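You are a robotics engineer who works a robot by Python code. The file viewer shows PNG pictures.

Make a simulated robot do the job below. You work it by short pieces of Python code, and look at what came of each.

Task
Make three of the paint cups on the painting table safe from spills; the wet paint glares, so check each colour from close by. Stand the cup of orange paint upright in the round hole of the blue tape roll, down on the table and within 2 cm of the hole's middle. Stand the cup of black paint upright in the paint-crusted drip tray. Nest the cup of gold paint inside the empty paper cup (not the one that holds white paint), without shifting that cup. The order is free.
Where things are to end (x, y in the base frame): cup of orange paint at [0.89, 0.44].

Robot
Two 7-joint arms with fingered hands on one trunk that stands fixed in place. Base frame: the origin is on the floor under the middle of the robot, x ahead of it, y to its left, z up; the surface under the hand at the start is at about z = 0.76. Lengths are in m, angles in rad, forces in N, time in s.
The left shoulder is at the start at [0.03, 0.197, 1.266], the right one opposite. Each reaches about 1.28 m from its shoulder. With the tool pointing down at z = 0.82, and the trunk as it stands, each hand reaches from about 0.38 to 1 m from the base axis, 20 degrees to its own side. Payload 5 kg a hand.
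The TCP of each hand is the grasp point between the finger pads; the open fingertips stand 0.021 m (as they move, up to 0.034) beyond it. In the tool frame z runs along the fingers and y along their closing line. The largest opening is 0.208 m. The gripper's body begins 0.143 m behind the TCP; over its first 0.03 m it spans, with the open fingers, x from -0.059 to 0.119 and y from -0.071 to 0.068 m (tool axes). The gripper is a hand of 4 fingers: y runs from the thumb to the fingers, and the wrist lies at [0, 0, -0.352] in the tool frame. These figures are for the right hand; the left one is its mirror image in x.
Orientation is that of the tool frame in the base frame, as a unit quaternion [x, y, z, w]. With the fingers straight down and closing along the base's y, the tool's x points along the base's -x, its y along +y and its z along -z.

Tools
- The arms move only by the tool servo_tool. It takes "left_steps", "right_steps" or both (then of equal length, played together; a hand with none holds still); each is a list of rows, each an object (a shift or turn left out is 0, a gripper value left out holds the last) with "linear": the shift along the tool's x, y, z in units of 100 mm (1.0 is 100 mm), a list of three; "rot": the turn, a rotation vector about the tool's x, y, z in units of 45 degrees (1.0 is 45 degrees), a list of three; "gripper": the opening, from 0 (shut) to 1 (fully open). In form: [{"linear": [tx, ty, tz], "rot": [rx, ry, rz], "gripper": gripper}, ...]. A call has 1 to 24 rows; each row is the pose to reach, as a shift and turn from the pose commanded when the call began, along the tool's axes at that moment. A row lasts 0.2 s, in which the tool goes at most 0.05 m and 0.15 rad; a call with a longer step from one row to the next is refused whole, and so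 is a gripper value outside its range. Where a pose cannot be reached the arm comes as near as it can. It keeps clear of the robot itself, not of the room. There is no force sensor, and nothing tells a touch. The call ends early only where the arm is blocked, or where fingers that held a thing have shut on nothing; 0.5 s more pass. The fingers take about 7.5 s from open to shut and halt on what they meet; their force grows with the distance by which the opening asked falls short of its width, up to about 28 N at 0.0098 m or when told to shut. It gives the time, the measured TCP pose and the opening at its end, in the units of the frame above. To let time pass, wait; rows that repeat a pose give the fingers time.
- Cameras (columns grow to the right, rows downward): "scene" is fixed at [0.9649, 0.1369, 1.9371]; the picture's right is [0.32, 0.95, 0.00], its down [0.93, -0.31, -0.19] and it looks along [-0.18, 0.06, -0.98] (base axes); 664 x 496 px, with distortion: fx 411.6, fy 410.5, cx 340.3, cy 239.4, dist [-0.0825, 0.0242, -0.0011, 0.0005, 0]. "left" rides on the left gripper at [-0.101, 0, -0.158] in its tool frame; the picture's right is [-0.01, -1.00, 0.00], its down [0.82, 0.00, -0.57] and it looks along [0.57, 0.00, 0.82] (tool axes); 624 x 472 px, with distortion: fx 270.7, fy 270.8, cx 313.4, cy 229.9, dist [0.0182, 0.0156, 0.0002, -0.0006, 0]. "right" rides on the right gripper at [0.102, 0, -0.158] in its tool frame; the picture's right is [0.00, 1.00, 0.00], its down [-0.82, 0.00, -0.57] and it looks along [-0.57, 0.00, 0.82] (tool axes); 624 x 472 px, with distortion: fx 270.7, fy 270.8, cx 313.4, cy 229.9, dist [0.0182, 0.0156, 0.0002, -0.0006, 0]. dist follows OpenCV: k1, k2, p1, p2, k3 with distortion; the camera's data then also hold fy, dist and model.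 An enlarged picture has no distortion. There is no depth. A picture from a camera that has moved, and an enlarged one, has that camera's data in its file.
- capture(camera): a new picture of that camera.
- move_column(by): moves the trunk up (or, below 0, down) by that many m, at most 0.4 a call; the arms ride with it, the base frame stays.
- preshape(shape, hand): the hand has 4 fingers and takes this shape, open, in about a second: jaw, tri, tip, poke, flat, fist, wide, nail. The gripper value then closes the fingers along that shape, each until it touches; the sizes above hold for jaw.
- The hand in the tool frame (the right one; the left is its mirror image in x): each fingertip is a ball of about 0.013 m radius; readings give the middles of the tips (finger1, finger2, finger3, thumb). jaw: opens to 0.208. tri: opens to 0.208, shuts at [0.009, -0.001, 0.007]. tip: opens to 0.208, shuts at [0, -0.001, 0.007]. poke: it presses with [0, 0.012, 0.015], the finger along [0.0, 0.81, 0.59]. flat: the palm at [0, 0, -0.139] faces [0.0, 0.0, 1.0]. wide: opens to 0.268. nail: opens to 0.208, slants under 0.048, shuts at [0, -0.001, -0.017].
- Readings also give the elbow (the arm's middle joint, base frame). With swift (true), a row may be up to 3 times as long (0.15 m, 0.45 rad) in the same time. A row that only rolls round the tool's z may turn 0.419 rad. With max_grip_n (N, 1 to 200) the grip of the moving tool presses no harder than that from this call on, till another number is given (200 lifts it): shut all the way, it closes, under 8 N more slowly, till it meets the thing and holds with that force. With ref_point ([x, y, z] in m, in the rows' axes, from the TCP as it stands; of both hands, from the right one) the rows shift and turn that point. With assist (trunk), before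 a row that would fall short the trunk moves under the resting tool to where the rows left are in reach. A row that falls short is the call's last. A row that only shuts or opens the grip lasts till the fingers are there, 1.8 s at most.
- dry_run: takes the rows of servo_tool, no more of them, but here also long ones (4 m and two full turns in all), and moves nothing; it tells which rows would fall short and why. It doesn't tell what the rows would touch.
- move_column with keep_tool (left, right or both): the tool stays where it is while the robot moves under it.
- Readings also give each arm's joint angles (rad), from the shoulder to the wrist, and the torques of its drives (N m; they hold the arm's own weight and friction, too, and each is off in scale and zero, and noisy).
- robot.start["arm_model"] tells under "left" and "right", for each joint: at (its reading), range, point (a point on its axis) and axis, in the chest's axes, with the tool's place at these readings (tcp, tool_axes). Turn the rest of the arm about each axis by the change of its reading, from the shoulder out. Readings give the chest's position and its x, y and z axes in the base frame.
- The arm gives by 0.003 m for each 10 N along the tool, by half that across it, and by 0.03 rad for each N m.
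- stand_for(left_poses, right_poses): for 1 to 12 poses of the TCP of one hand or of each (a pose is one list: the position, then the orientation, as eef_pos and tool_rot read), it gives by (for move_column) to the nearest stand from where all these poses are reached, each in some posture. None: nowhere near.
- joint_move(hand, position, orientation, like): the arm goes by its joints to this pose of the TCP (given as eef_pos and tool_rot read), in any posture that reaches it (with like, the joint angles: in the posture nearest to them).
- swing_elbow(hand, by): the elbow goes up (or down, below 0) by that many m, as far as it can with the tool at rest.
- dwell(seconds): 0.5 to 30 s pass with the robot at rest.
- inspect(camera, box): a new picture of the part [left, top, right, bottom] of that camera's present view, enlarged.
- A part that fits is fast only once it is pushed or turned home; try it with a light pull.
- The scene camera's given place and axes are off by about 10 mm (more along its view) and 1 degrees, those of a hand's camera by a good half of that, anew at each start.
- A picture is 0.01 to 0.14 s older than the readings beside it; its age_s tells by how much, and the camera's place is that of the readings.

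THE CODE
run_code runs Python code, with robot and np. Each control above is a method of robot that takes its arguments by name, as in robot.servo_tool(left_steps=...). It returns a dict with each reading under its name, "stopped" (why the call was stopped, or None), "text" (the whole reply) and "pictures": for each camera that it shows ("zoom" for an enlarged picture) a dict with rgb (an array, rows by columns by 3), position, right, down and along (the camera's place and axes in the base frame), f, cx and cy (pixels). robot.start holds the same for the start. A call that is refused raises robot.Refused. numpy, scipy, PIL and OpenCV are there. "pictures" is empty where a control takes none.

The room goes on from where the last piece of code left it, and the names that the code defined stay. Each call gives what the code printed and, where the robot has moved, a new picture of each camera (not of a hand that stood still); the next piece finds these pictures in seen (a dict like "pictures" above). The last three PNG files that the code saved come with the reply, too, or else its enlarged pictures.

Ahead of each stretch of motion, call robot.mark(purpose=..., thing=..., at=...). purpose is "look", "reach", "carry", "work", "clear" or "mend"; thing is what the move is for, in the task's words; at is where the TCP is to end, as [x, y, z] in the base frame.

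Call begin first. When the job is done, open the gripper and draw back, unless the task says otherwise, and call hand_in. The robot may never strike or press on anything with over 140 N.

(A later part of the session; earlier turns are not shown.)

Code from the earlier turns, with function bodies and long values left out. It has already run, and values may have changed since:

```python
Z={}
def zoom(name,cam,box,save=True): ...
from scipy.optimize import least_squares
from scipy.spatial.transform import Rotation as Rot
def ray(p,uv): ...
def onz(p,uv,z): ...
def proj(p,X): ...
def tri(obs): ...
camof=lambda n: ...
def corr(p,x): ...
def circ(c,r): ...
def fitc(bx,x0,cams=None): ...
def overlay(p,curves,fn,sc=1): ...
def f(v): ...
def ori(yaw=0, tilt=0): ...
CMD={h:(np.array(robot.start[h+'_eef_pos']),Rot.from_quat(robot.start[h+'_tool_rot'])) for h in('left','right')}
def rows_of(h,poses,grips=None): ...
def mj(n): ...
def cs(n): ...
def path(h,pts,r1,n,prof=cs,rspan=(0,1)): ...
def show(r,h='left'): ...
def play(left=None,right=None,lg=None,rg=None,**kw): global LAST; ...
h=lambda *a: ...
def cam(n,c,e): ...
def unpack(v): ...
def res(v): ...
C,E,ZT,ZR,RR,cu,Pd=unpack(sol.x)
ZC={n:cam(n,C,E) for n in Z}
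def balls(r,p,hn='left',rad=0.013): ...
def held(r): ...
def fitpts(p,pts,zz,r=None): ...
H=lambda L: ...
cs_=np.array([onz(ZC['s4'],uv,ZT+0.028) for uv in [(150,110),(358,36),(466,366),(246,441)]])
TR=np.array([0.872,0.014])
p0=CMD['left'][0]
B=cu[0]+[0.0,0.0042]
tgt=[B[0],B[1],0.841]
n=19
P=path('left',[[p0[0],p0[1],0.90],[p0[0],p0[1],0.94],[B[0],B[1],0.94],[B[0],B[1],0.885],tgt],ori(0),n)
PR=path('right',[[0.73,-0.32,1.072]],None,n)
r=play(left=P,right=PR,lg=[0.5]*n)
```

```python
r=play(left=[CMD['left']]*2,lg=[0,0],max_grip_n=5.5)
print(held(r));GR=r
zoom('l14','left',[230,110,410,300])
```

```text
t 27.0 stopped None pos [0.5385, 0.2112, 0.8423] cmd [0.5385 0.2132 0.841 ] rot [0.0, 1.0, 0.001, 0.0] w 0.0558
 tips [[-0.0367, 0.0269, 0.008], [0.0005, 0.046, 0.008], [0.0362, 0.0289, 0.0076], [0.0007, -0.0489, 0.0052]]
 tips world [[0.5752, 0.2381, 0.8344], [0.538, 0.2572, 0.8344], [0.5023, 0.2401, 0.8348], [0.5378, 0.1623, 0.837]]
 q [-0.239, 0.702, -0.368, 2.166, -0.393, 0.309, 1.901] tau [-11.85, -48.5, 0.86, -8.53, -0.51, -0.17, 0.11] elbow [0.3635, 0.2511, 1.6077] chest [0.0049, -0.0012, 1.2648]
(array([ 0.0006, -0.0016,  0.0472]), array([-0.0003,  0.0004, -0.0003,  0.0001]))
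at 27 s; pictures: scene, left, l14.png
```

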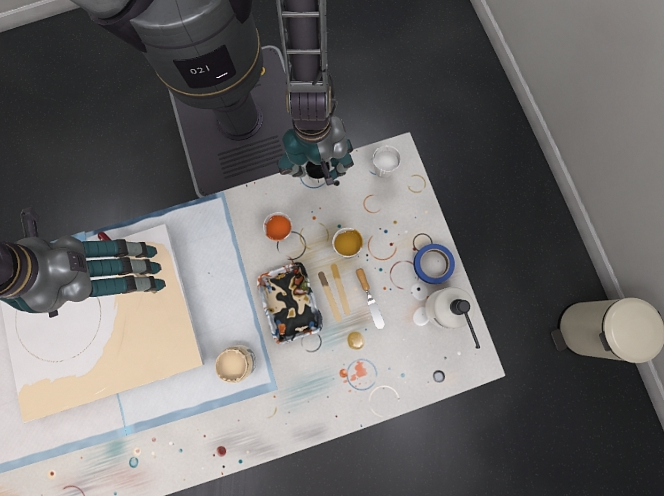

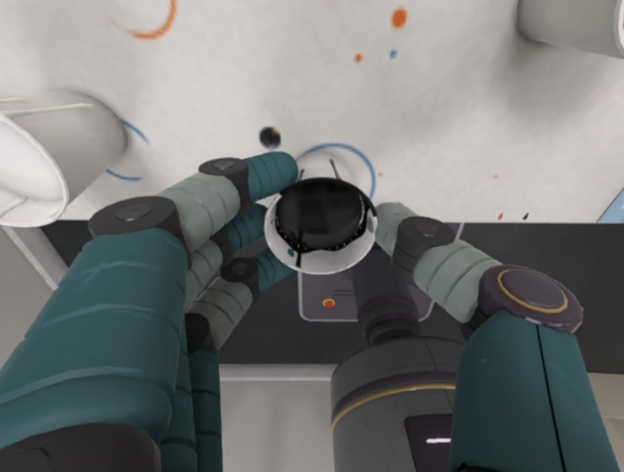

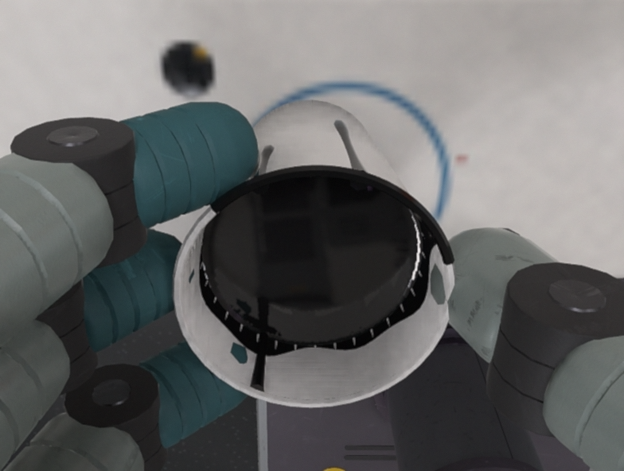

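```python
p0=CMD['left'][0]
tgt=[TR[0],TR[1]+0.005,0.8465]
P=path('left',[[p0[0],p0[1],0.965],[0.72,0.137,0.975],[tgt[0],tgt[1],0.96],tgt],ori(0),24)
Q=np.array([p0]+[p for p,_ in P]+[tgt])
acc=np.linalg.norm(np.diff(Q,2,axis=0),axis=1)/0.04
for q,a in zip(Q[1:],acc): print(q,'bottom %.3f or %.3f gold %.3f acc %.2f'%(q[2]-.081,np.linalg.norm(q[:2]-cu[3]),np.linalg.norm(q[:2]-cu[4]),a))
d=robot.dry_run(left_steps=rows_of('left',P))['text'];print(d)
assert d.startswith('every row')
robot.mark(purpose='carry',thing='cup of black paint',at=tgt)
r=play(left=P)
print(held(r))
zoom('l15','left',[230,110,410,300])
```

```text
[0.5385 0.2132 0.8434] bottom 0.762 or 0.206 gold 0.234 acc 0.12
[0.5386 0.2131 0.8504] bottom 0.769 or 0.206 gold 0.234 acc 0.11
[0.5392 0.2129 0.862 ] bottom 0.781 or 0.205 gold 0.233 acc 0.11
[0.5408 0.2122 0.8778] bottom 0.797 or 0.204 gold 0.231 acc 0.11
[0.5446 0.2106 0.8974] bottom 0.816 or 0.200 gold 0.228 acc 0.12
[0.5523 0.2074 0.9196] bottom 0.839 or 0.193 gold 0.220 acc 0.17
[0.5664 0.2015 0.9419] bottom 0.861 or 0.180 gold 0.206 acc 0.25
[0.5885 0.1922 0.9595] bottom 0.879 or 0.160 gold 0.185 acc 0.27
[0.617  0.1802 0.9687] bottom 0.888 or 0.136 gold 0.159 acc 0.19
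[0.6483 0.1668 0.9709] bottom 0.890 or 0.115 gold 0.133 acc 0.06
[0.6802 0.1515 0.9718] bottom 0.891 or 0.098 gold 0.112 acc 0.05
[0.7118 0.1344 0.9719] bottom 0.891 or 0.091 gold 0.101 acc 0.05
[0.7426 0.1157 0.9712] bottom 0.890 or 0.096 gold 0.104 acc 0.05
[0.7718 0.096  0.9695] bottom 0.889 or 0.111 gold 0.120 acc 0.06
[0.7991 0.0756 0.9671] bottom 0.886 or 0.132 gold 0.142 acc 0.14
[0.824  0.0563 0.96  ] bottom 0.879 or 0.155 gold 0.167 acc 0.24
[0.8443 0.0405 0.9449] bottom 0.864 or 0.176 gold 0.189 acc 0.25
[0.8581 0.0298 0.9243] bottom 0.843 or 0.191 gold 0.205 acc 0.19
[0.8658 0.0238 0.9027] bottom 0.822 or 0.199 gold 0.213 acc 0.14
[0.8696 0.0208 0.8833] bottom 0.802 or 0.203 gold 0.218 acc 0.11
[0.8713 0.0196 0.8675] bottom 0.786 or 0.205 gold 0.220 acc 0.11
[0.8719 0.0191 0.8559] bottom 0.775 or 0.206 gold 0.220 acc 0.11
[0.872  0.019  0.8489] bottom 0.768 or 0.206 gold 0.220 acc 0.12
[0.872  0.019  0.8465] bottom 0.766 or 0.206 gold 0.220 acc 0.06
every row is in reach
left fingertips at the last pose, as now bent (base frame): [[0.909, 0.045, 0.84], [0.872, 0.064, 0.84], [0.835, 0.047, 0.84], [0.872, -0.031, 0.843]]
t 32.0 stopped None pos [0.8716, 0.0162, 0.8494] cmd [0.872  0.019  0.8465] rot [0.0, 1.0, 0.001, 0.0] w 0.054
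 tips [[-0.0371, 0.0255, 0.0084], [0.0005, 0.0444, 0.0082], [0.0373, 0.028, 0.0086], [0.0001, -0.0479, 0.0059]]
 tips world [[0.9087, 0.0417, 0.8411], [0.8711, 0.0606, 0.8413], [0.8343, 0.0442, 0.8409], [0.8715, -0.0317, 0.8434]]
 q [-0.262, 1.258, -0.192, 0.953, -0.19, 1.011, 1.873] tau [-17.02, -76.1, 0.83, -24.21, -0.57, -0.32, 0.14] elbow [0.4822, 0.1282, 1.4027] chest [0.0062, -0.0005, 1.2646]
(array([ 0.001 , -0.0016,  0.0465]), array([ 0.0003, -0.0005,  0.0003, -0.0001]))
at 32 s; pictures: scene, left, l15.png
```

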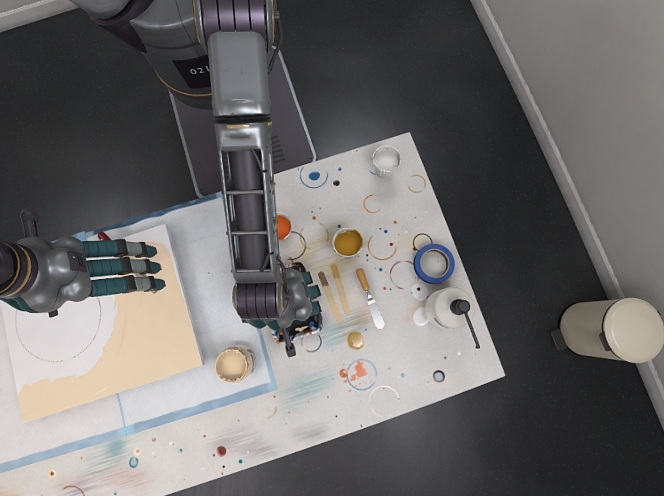

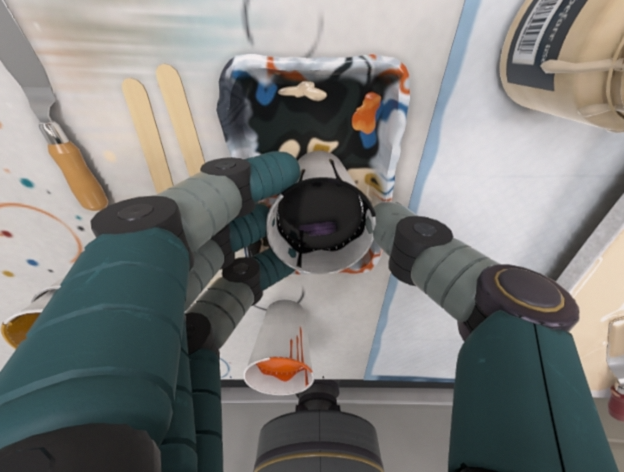

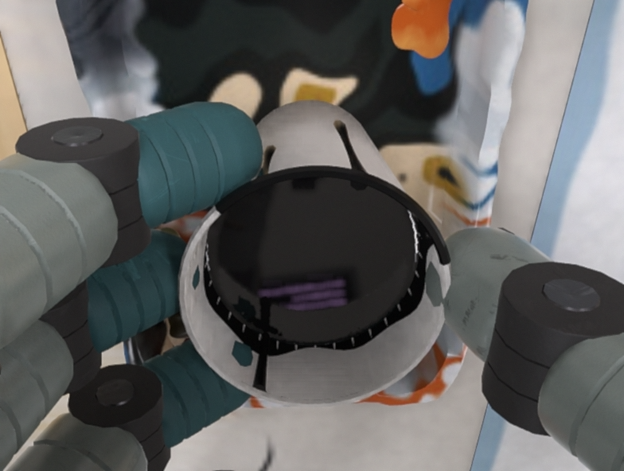

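```python
tgt=CMD['left'][0]-[0,0,0.0025]
robot.mark(purpose='carry',thing='cup of black paint',at=tgt.tolist())
r=play(left=path('left',[tgt],None,2))
robot.mark(purpose='clear',thing='cup of black paint',at=tgt.tolist())
r=play(left=[CMD['left']],lg=[0.5])
zoom('l16','left',[230,110,410,300])
zoom('l17','left',[215,290,345,405],False);ZC['l17']=corr(Z['l17'],C[1])
overlay(ZC['l17'],[circ([*cu[3],ZR],RR),circ([*cu[3],ZT],.027)],'l17.png',1)
```

```text
t 32.8 stopped None pos [0.8721, 0.0167, 0.8479] cmd [0.872 0.019 0.844] rot [0.0, 1.0, 0.0, 0.001] w 0.0539
 tips [[-0.0368, 0.0254, 0.0073], [0.0005, 0.0444, 0.0082], [0.0373, 0.028, 0.0086], [0.0001, -0.0479, 0.0059]]
 tips world [[0.9089, 0.0421, 0.8407], [0.8716, 0.0611, 0.8397], [0.8348, 0.0447, 0.8392], [0.872, -0.0312, 0.842]]
 q [-0.26, 1.26, -0.192, 0.953, -0.19, 1.005, 1.873] tau [-16.29, -75.87, 0.48, -23.14, -0.72, -0.15, 0.07] elbow [0.4859, 0.129, 1.4047] chest [0.0062, -0.0006, 1.2645]
t 34.6 stopped None pos [0.8722, 0.0169, 0.8465] cmd [0.872 0.019 0.844] rot [0.0, 1.0, 0.001, 0.0] w 0.1046
 tips [[-0.0368, 0.0638, 0.0078], [0.0, 0.0646, 0.009], [0.037, 0.0649, 0.0085], [0.0005, -0.0671, 0.0061]]
 tips world [[0.909, 0.0807, 0.8388], [0.8722, 0.0815, 0.8376], [0.8352, 0.0818, 0.8381], [0.8717, -0.0502, 0.8403]]
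 q [-0.258, 1.262, -0.194, 0.953, -0.19, 1.004, 1.873] tau [-17.97, -79.11, 1.59, -24.08, -0.58, -0.08, 0.14] elbow [0.4864, 0.1294, 1.4014] chest [0.0065, -0.0005, 1.2645]
at 35 s; pictures: scene, left, l16.png, l17.png
```

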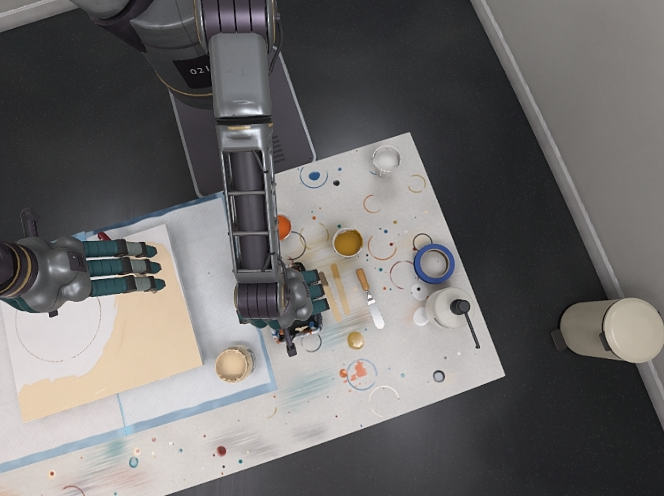

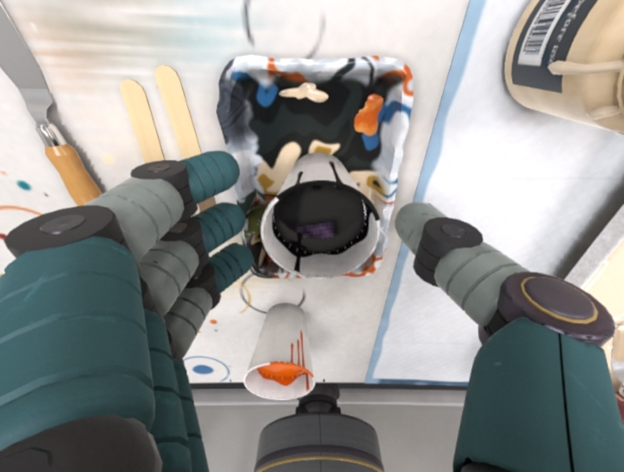

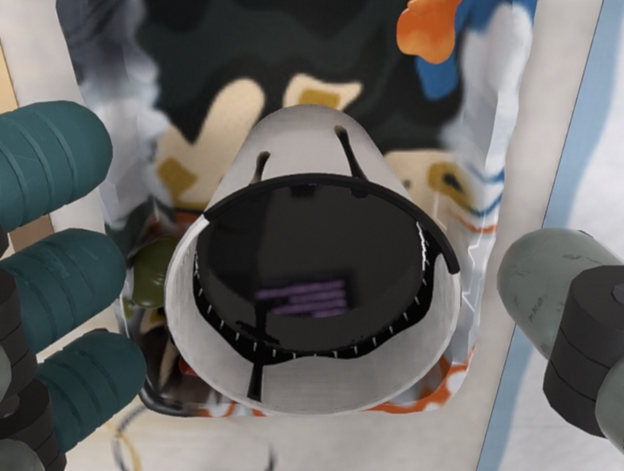

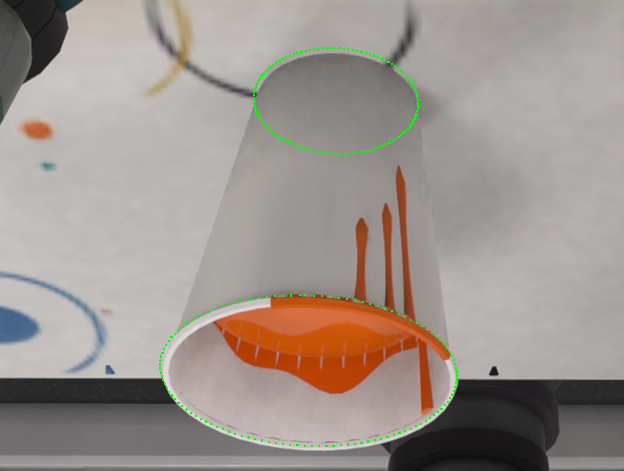

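```python
p0=CMD['left'][0]
O=cu[3]+[-0.001,0.0052]
tgt=[O[0],O[1],0.839]
n=17
P=path('left',[[p0[0],p0[1],0.88],[p0[0],p0[1],0.925],[O[0],O[1],0.925],[O[0],O[1],0.875],tgt],ori(0,6),n,rspan=(0.15,0.8))
print(np.array([p for p,_ in P]))
d=robot.dry_run(left_steps=rows_of('left',P))['text'];print(d)
assert d.startswith('every row')
robot.mark(purpose='reach',thing='cup of orange paint',at=tgt)
r=play(left=P)
zoom('l18','left',[230,110,410,300])
```

```text
[[0.872  0.019  0.8469]
 [0.872  0.019  0.8556]
 [0.872  0.019  0.8697]
 [0.872  0.019  0.8889]
 [0.8676 0.0199 0.9109]
 [0.843  0.0247 0.9201]
 [0.8142 0.0304 0.9236]
 [0.7836 0.0364 0.9249]
 [0.7525 0.0425 0.9248]
 [0.722  0.0486 0.9232]
 [0.6933 0.0542 0.9187]
 [0.6701 0.0588 0.9068]
 [0.6679 0.0592 0.8839]
 [0.6679 0.0592 0.8647]
 [0.6679 0.0592 0.8506]
 [0.6679 0.0592 0.8419]
 [0.6679 0.0592 0.839 ]]
every row is in reach
left fingertips at the last pose, as now bent (base frame): [[0.705, 0.122, 0.836], [0.668, 0.123, 0.831], [0.632, 0.122, 0.828], [0.668, -0.01, 0.834]]
t 38.5 stopped None pos [0.6681, 0.0576, 0.8415] cmd [0.6679 0.0592 0.839 ] rot [-0.001, 0.999, 0.0, 0.053] w 0.1043
 tips [[-0.0368, 0.0638, 0.0078], [0.0, 0.0646, 0.009], [0.037, 0.0649, 0.0085], [0.0005, -0.0671, 0.0061]]
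 tips world [[0.7054, 0.1215, 0.8376], [0.6689, 0.1222, 0.8325], [0.6321, 0.1224, 0.8291], [0.6684, -0.0095, 0.8354]]
 q [-0.428, 0.899, -0.323, 1.876, -0.307, 0.375, 2.063] tau [-13.75, -58.64, 0.39, -13.97, -0.56, -0.39, 0.12] elbow [0.3982, 0.1401, 1.5692] chest [0.0057, -0.0004, 1.2645]
at 38 s; pictures: scene, left, l18.png
```

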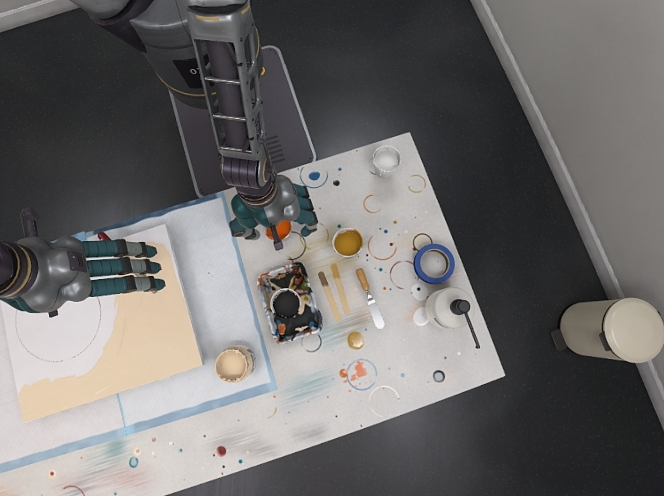

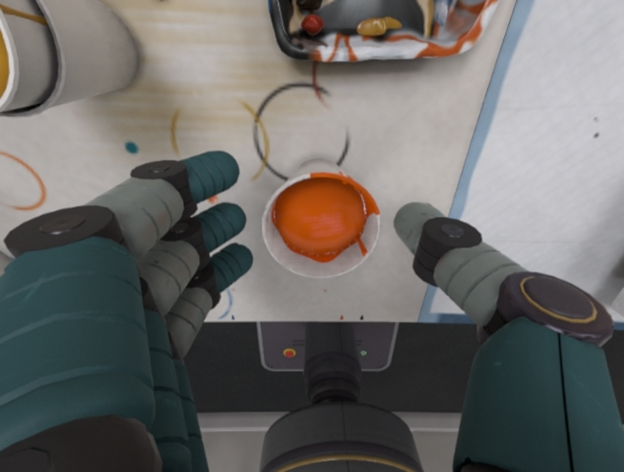

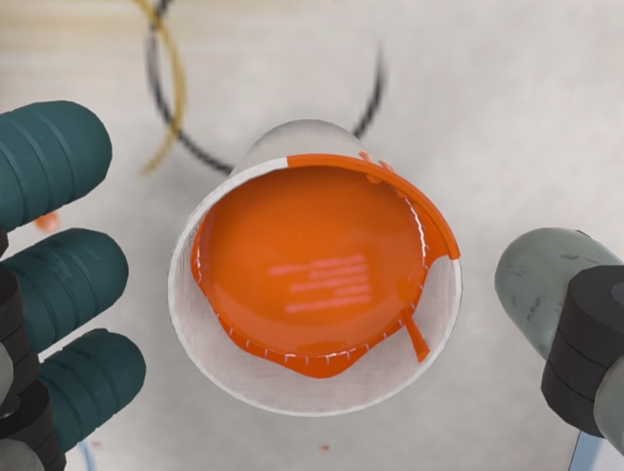

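```python
r=play(left=[CMD['left']]*2,lg=[0,0],max_grip_n=5.5)
print(held(r));GR=r
zoom('l19','left',[230,110,410,300])
s=least_squares(f,[.89,.44,.03,.038,.055]);TAPE=s.x;print('tape',s.x)
for z in (0.93,0.95,0.97,1.0): print(z,'pump',onz(ZC['s3'],(385,314),z))
print('base left',onz(ZC['s3'],(226,318),ZT))
p0=CMD['left'][0]
off=Rot.from_euler('z',25,degrees=True).apply([-0.001,0.0045,0])[:2]
T2=TAPE[:2]+off
tgt=[T2[0],T2[1],0.885]
P=path('left',[[p0[0],p0[1],0.995],[T2[0],T2[1],1.0],tgt],ori(25,6),24,rspan=(0.1,0.9))
Q=np.array([p0]+[p for p,_ in P]+[tgt])
acc=np.linalg.norm(np.diff(Q,2,axis=0),axis=1)/0.04
for q,a in zip(Q[1:],acc): print(q,'bottom %.3f gold %.3f acc %.2f'%(q[2]-.081,np.linalg.norm(q[:2]-cu[4]),a))
print(robot.dry_run(left_steps=rows_of('left',P))['text'])
```

```text
t 42.2 stopped None pos [0.6678, 0.0576, 0.8413] cmd [0.6679 0.0592 0.839 ] rot [-0.001, 0.999, 0.0, 0.053] w 0.0558
 tips [[-0.0368, 0.0297, 0.0071], [0.0, 0.0448, 0.0081], [0.0362, 0.0266, 0.0074], [-0.0003, -0.0497, 0.0064]]
 tips world [[0.7051, 0.0874, 0.8381], [0.6686, 0.1024, 0.8332], [0.6325, 0.0841, 0.8301], [0.6689, 0.0079, 0.835]]
 q [-0.429, 0.899, -0.325, 1.876, -0.307, 0.375, 2.065] tau [-13.66, -58.23, 0.35, -15.14, -0.55, -0.46, 0.1] elbow [0.3982, 0.1401, 1.5692] chest [0.0057, -0.0003, 1.2644]
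(array([-0.0016, -0.0023,  0.0474]), array([ 0.0002, -0.0003,  0.0002, -0.0001]))
tape [0.8921 0.4353 0.0242 0.0379 0.056 ]
0.93 pump [1.0201 0.4257 0.93  ]
0.95 pump [1.0188 0.4198 0.95  ]
0.97 pump [1.0174 0.4138 0.97  ]
1.0 pump [1.0153 0.4049 1.    ]
base left [0.9998 0.3711 0.762 ]
[0.6679 0.0592 0.8415] bottom 0.760 gold 0.188 acc 0.12
[0.668  0.0594 0.8489] bottom 0.768 gold 0.188 acc 0.12
[0.6685 0.0602 0.8612] bottom 0.780 gold 0.187 acc 0.12
[0.6698 0.0626 0.8778] bottom 0.797 gold 0.184 acc 0.12
[0.6728 0.0677 0.8982] bottom 0.817 gold 0.178 acc 0.14
[0.6784 0.0773 0.9207] bottom 0.840 gold 0.167 acc 0.17
[0.6875 0.0928 0.9431] bottom 0.862 gold 0.149 acc 0.19
[0.7001 0.1144 0.9626] bottom 0.882 gold 0.124 acc 0.18
[0.7155 0.1409 0.9776] bottom 0.897 gold 0.094 acc 0.15
[0.733  0.1708 0.988 ] bottom 0.907 gold 0.059 acc 0.12
[0.7516 0.2027 0.9942] bottom 0.913 gold 0.024 acc 0.09
[0.7707 0.2356 0.9971] bottom 0.916 gold 0.020 acc 0.06
[0.7899 0.2685 0.9974] bottom 0.916 gold 0.056 acc 0.05
[0.8087 0.3008 0.9957] bottom 0.915 gold 0.093 acc 0.07
[0.8268 0.3318 0.9915] bottom 0.910 gold 0.129 acc 0.10
[0.8437 0.3607 0.9842] bottom 0.903 gold 0.162 acc 0.13
[0.8587 0.3865 0.9735] bottom 0.892 gold 0.192 acc 0.16
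[0.8712 0.4078 0.9589] bottom 0.878 gold 0.216 acc 0.18
[0.8802 0.4233 0.9414] bottom 0.860 gold 0.234 acc 0.18
[0.8856 0.4326 0.9231] bottom 0.842 gold 0.245 acc 0.15
[0.8882 0.437  0.9071] bottom 0.826 gold 0.250 acc 0.13
[0.8891 0.4386 0.8949] bottom 0.814 gold 0.252 acc 0.12
[0.8893 0.439  0.8875] bottom 0.806 gold 0.252 acc 0.12
[0.8893 0.439  0.885 ] bottom 0.804 gold 0.252 acc 0.06
every row is in reach
left fingertips at the last pose, as now bent (base frame): [[0.911, 0.48, 0.883], [0.871, 0.479, 0.88], [0.845, 0.447, 0.876], [0.911, 0.393, 0.881]]
at 42 s; pictures: scene, left, l19.png
```

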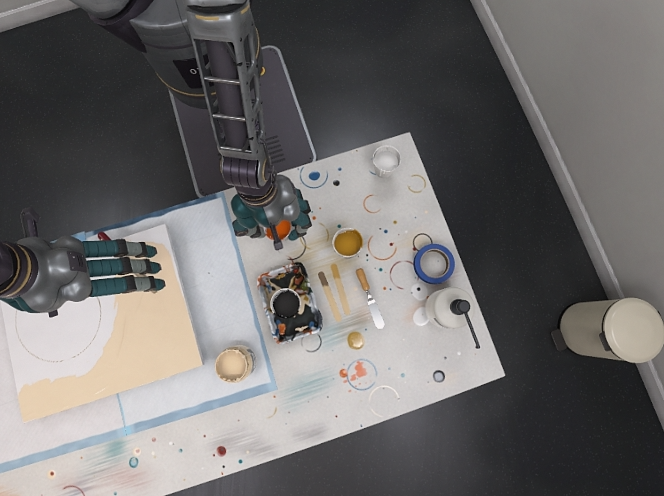

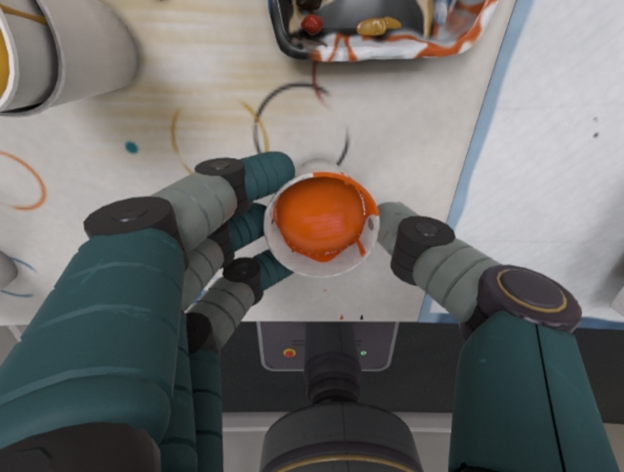

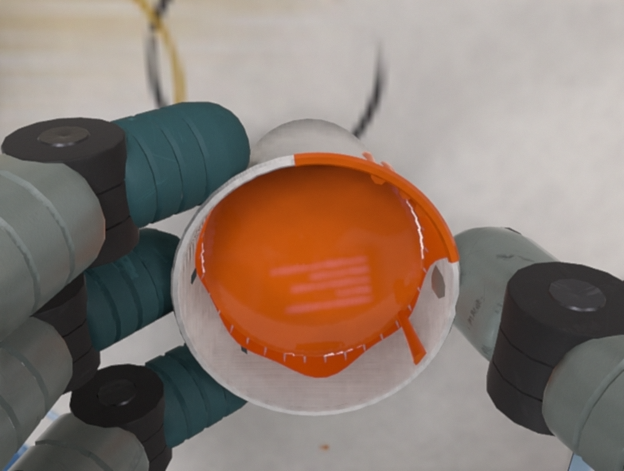

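```python
robot.mark(purpose='carry',thing='cup of orange paint',at=[tgt[0],tgt[1],0.838])
r=play(left=P)
print(held(r))
zoom('l20','left',[220,90,420,300],False);ZC['l20']=corr(Z['l20'],np.r_[Rot.from_euler('z',25,degrees=True).apply(C[1][:3]),Rot.from_euler('z',25,degrees=True).apply(C[1][3:])])
overlay(ZC['l20'],[circ([TAPE[0],TAPE[1],ZT+TAPE[2]],r_) for r_ in TAPE[3:]]+[circ([TAPE[0],TAPE[1],ZT+r['left_eef_pos'][2]-0.8413],.0265),circ([TAPE[0],TAPE[1],ZR+r['left_eef_pos'][2]-0.8413],RR)],'l20.png',2)
```

```text
t 47.9 stopped None pos [0.8909, 0.4375, 0.8881] cmd [0.8893 0.439  0.885 ] rot [-0.214, 0.975, 0.012, 0.053] w 0.0542
 tips [[-0.0373, 0.0282, 0.0076], [-0.0007, 0.0443, 0.0083], [0.0369, 0.0259, 0.0067], [-0.0001, -0.0484, 0.0052]]
 tips world [[0.9135, 0.479, 0.8846], [0.8738, 0.4784, 0.88], [0.8474, 0.446, 0.8775], [0.9118, 0.3938, 0.8829]]
 q [0.119, 1.045, -0.316, 0.995, -0.099, 0.916, 1.787] tau [-18.7, -80.92, 0.23, -27.15, -0.54, -0.57, 0.16] elbow [0.4596, 0.325, 1.4356] chest [0.0065, 0.0004, 1.2634]
(array([-0.0011, -0.0018,  0.0467]), array([ 0.0003, -0.0006,  0.0003, -0.0001]))
at 48 s; pictures: scene, left, l20.png
```

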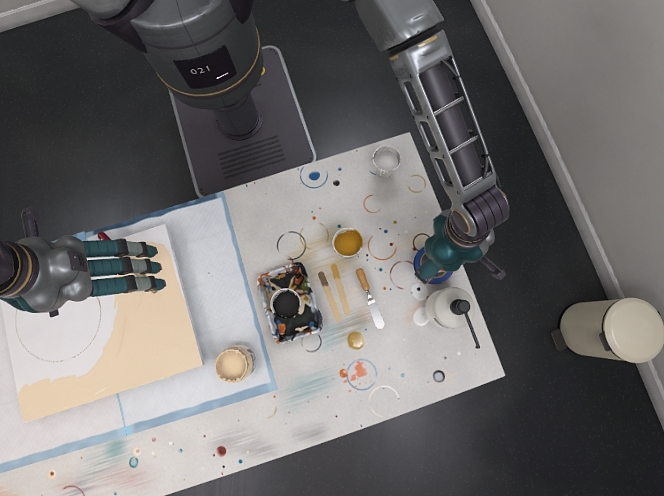

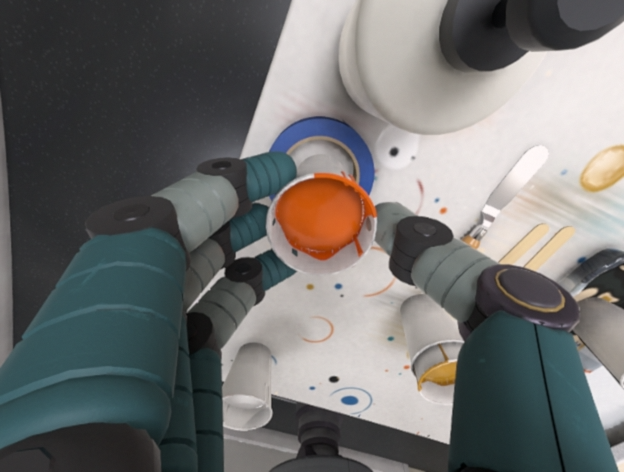

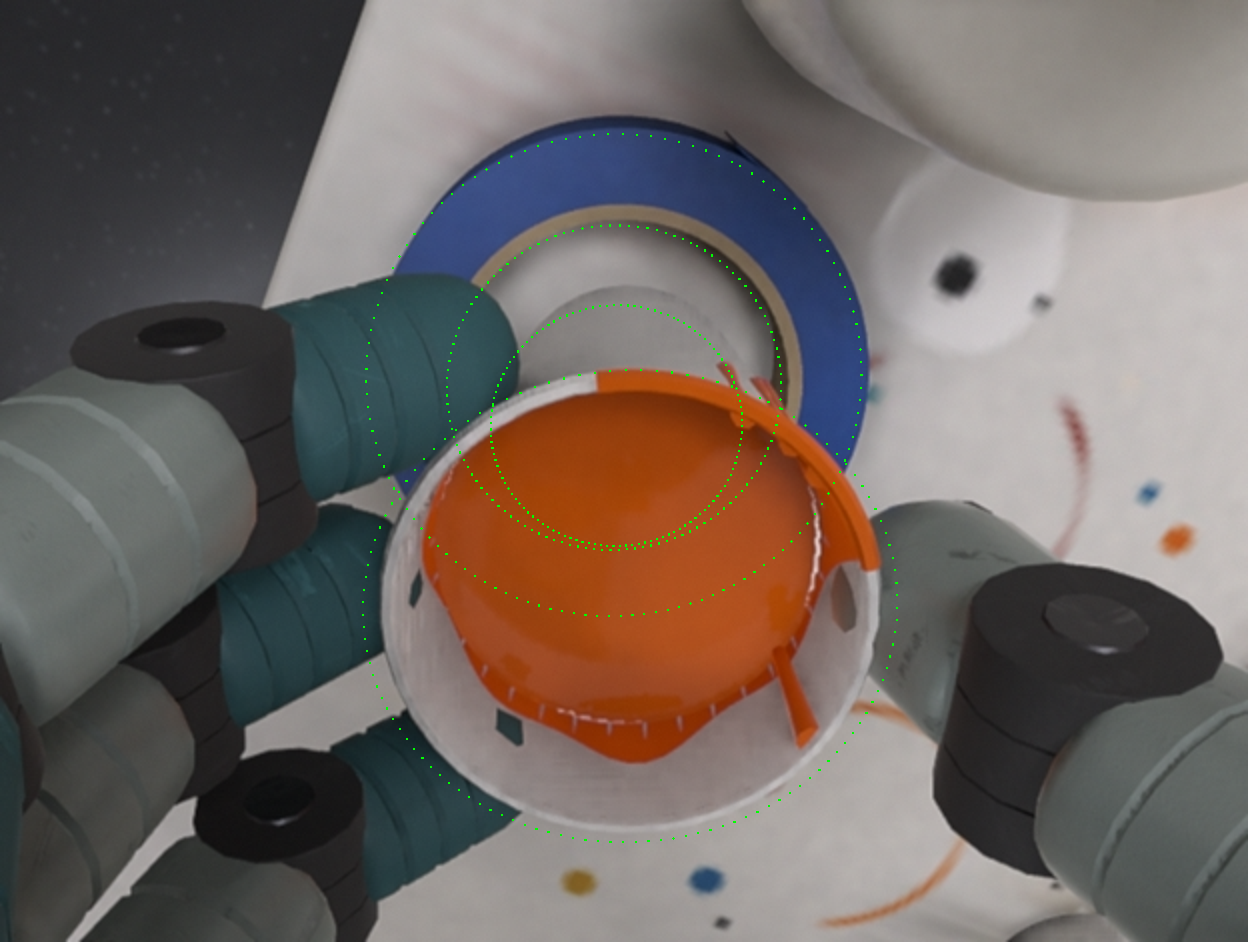

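```python
p0=CMD['left'][0]
tgt=[p0[0]-0.0015,p0[1]-0.0002,0.8375]
robot.mark(purpose='carry',thing='cup of orange paint',at=tgt)
r=play(left=path('left',[tgt],None,8))
print(held(r))
zoom('l21','left',[230,110,410,300])
```

```text
t 49.9 stopped None pos [0.887, 0.4373, 0.8409] cmd [0.8878 0.4388 0.8375] rot [-0.214, 0.975, 0.012, 0.054] w 0.0534
 tips [[-0.0362, 0.0272, 0.0085], [0.001, 0.0431, 0.0081], [0.0375, 0.0249, 0.0079], [-0.0001, -0.0484, 0.0052]]
 tips world [[0.9091, 0.4775, 0.8365], [0.8689, 0.4764, 0.8328], [0.8435, 0.4447, 0.8289], [0.9079, 0.3936, 0.8357]]
 q [0.136, 1.096, -0.316, 1.0, -0.093, 0.857, 1.784] tau [-16.04, -74.47, -0.25, -22.29, -0.6, 0.04, 0.11] elbow [0.465, 0.3297, 1.4112] chest [0.0062, 0.0001, 1.2635]
(array([-0.0002, -0.0024,  0.0462]), array([ 0.0004, -0.0007,  0.0004, -0.0002]))
at 50 s; pictures: scene, left, l21.png
```

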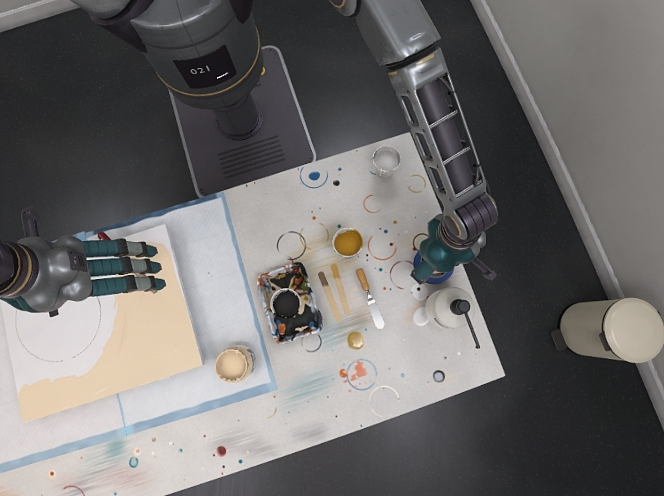

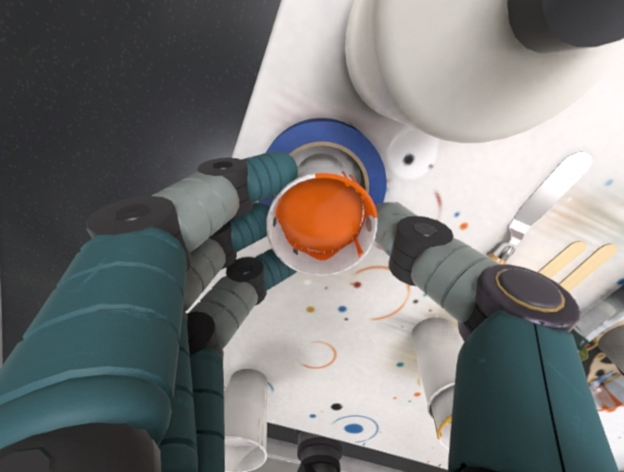

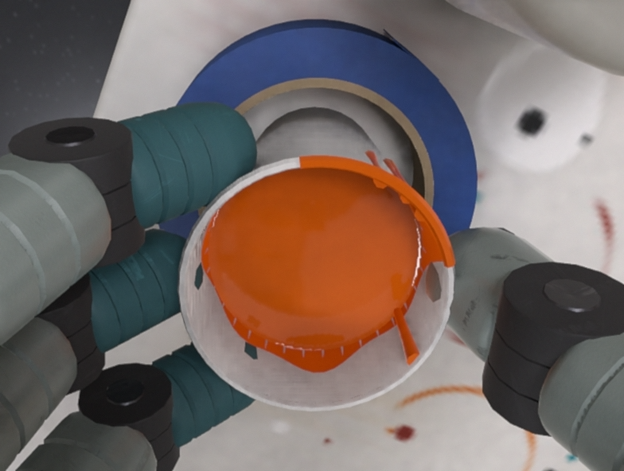

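```python
p0=CMD['left'][0]
tgt=[0.79,0.48,1.03]
robot.mark(purpose='clear',thing='cup of orange paint',at=tgt)
r=play(left=[CMD['left']],lg=[0.5])
assert r['left_grip_width']>0.097
P=path('left',[[p0[0],p0[1],0.88],[p0[0],p0[1],0.98],tgt],None,12)
r=play(left=P)
for n,b in[('s7',[400,230,470,295]),('s8',[250,215,380,345]),('s9',[240,120,500,360])]:
    zoom(n,'scene',b,False);ZC[n]=corr(Z[n],C[0])
overlay(ZC['s7'],[circ([TAPE[0],TAPE[1],ZT+TAPE[2]],TAPE[4]),circ([TAPE[0],TAPE[1],ZR],RR)],'s7.png')
overlay(ZC['s8'],[circ([*cu[4],0.871],RR),circ([*TR,ZR+.005],RR)],'s8.png')
overlay(ZC['s9'],[],'s9.png')
```

```text
t 51.8 stopped None pos [0.8861, 0.4379, 0.8398] cmd [0.8878 0.4388 0.8375] rot [-0.214, 0.975, 0.012, 0.053] w 0.1047
 tips [[-0.0372, 0.0641, 0.0084], [-0.0001, 0.0649, 0.0084], [0.0378, 0.0639, 0.0072], [-0.0003, -0.068, 0.0066]]
 tips world [[0.8937, 0.512, 0.8355], [0.8598, 0.4973, 0.8315], [0.8259, 0.4805, 0.8286], [0.9155, 0.3766, 0.8332]]
 q [0.138, 1.098, -0.316, 1.002, -0.093, 0.857, 1.784] tau [-17.34, -78.06, -0.08, -25.01, -0.61, -0.55, 0.17] elbow [0.465, 0.3297, 1.4112] chest [0.0063, 0.0003, 1.2635]
t 54.6 stopped None pos [0.7911, 0.4786, 1.0328] cmd [0.79 0.48 1.03] rot [-0.214, 0.975, 0.012, 0.054] w 0.104
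 tips [[-0.0372, 0.0641, 0.0084], [-0.0001, 0.0649, 0.0084], [0.0373, 0.0653, 0.0077], [-0.0003, -0.068, 0.0066]]
 tips world [[0.7987, 0.5527, 1.0286], [0.7649, 0.538, 1.0245], [0.7309, 0.5227, 1.021], [0.8205, 0.4173, 1.0263]]
 q [0.068, 0.688, -0.353, 1.335, -0.143, 0.925, 1.74] tau [-14.79, -64.98, 0.58, -25.77, -0.6, -0.49, 0.2] elbow [0.3632, 0.3505, 1.5758] chest [0.0064, 0.0009, 1.2639]
at 55 s; pictures: scene, left, s7.png, s8.png, s9.png
```

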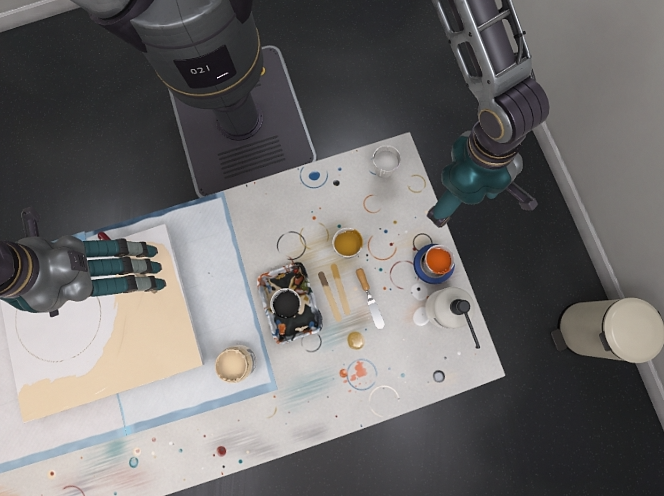

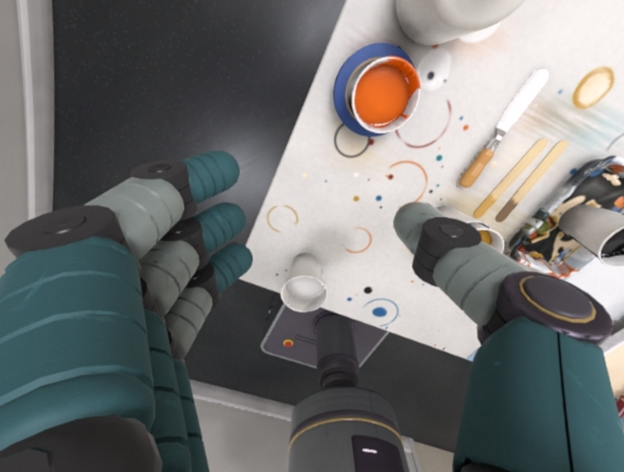

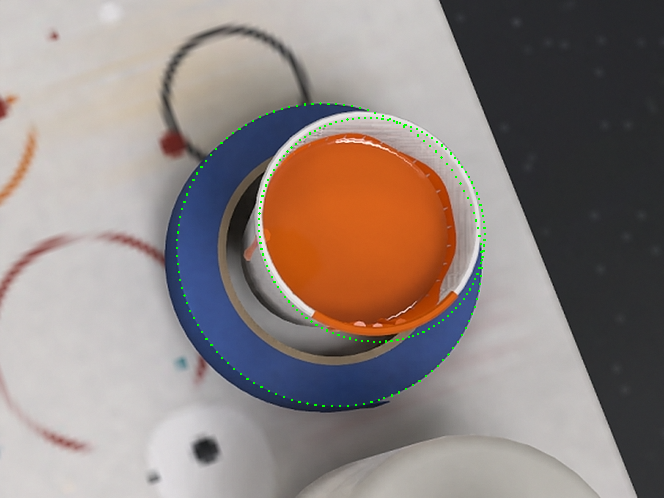

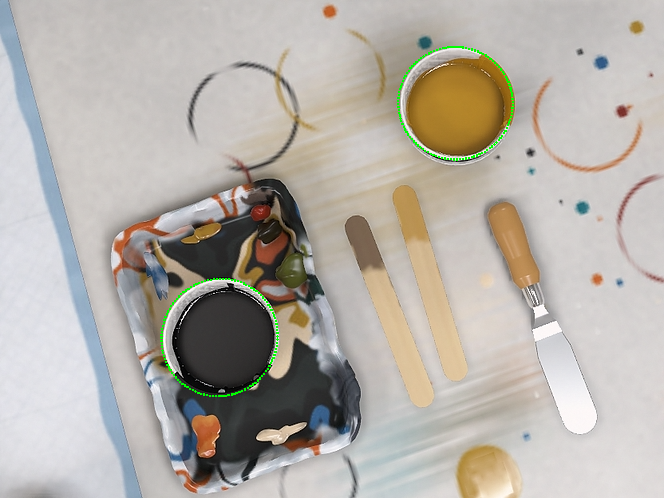

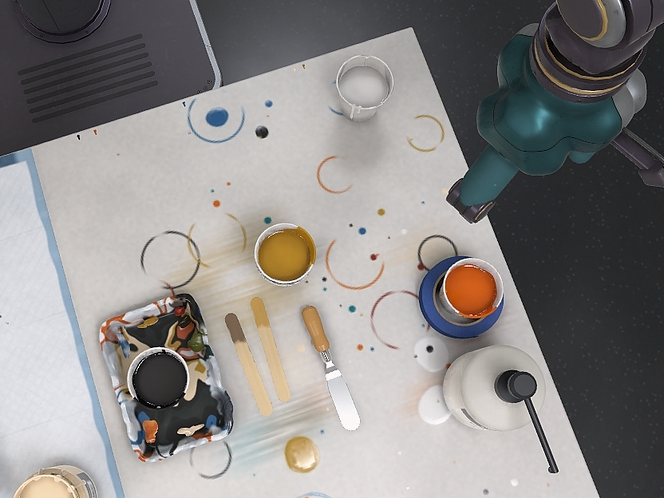

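Request:
hand_in()

```text
Handed in.
```

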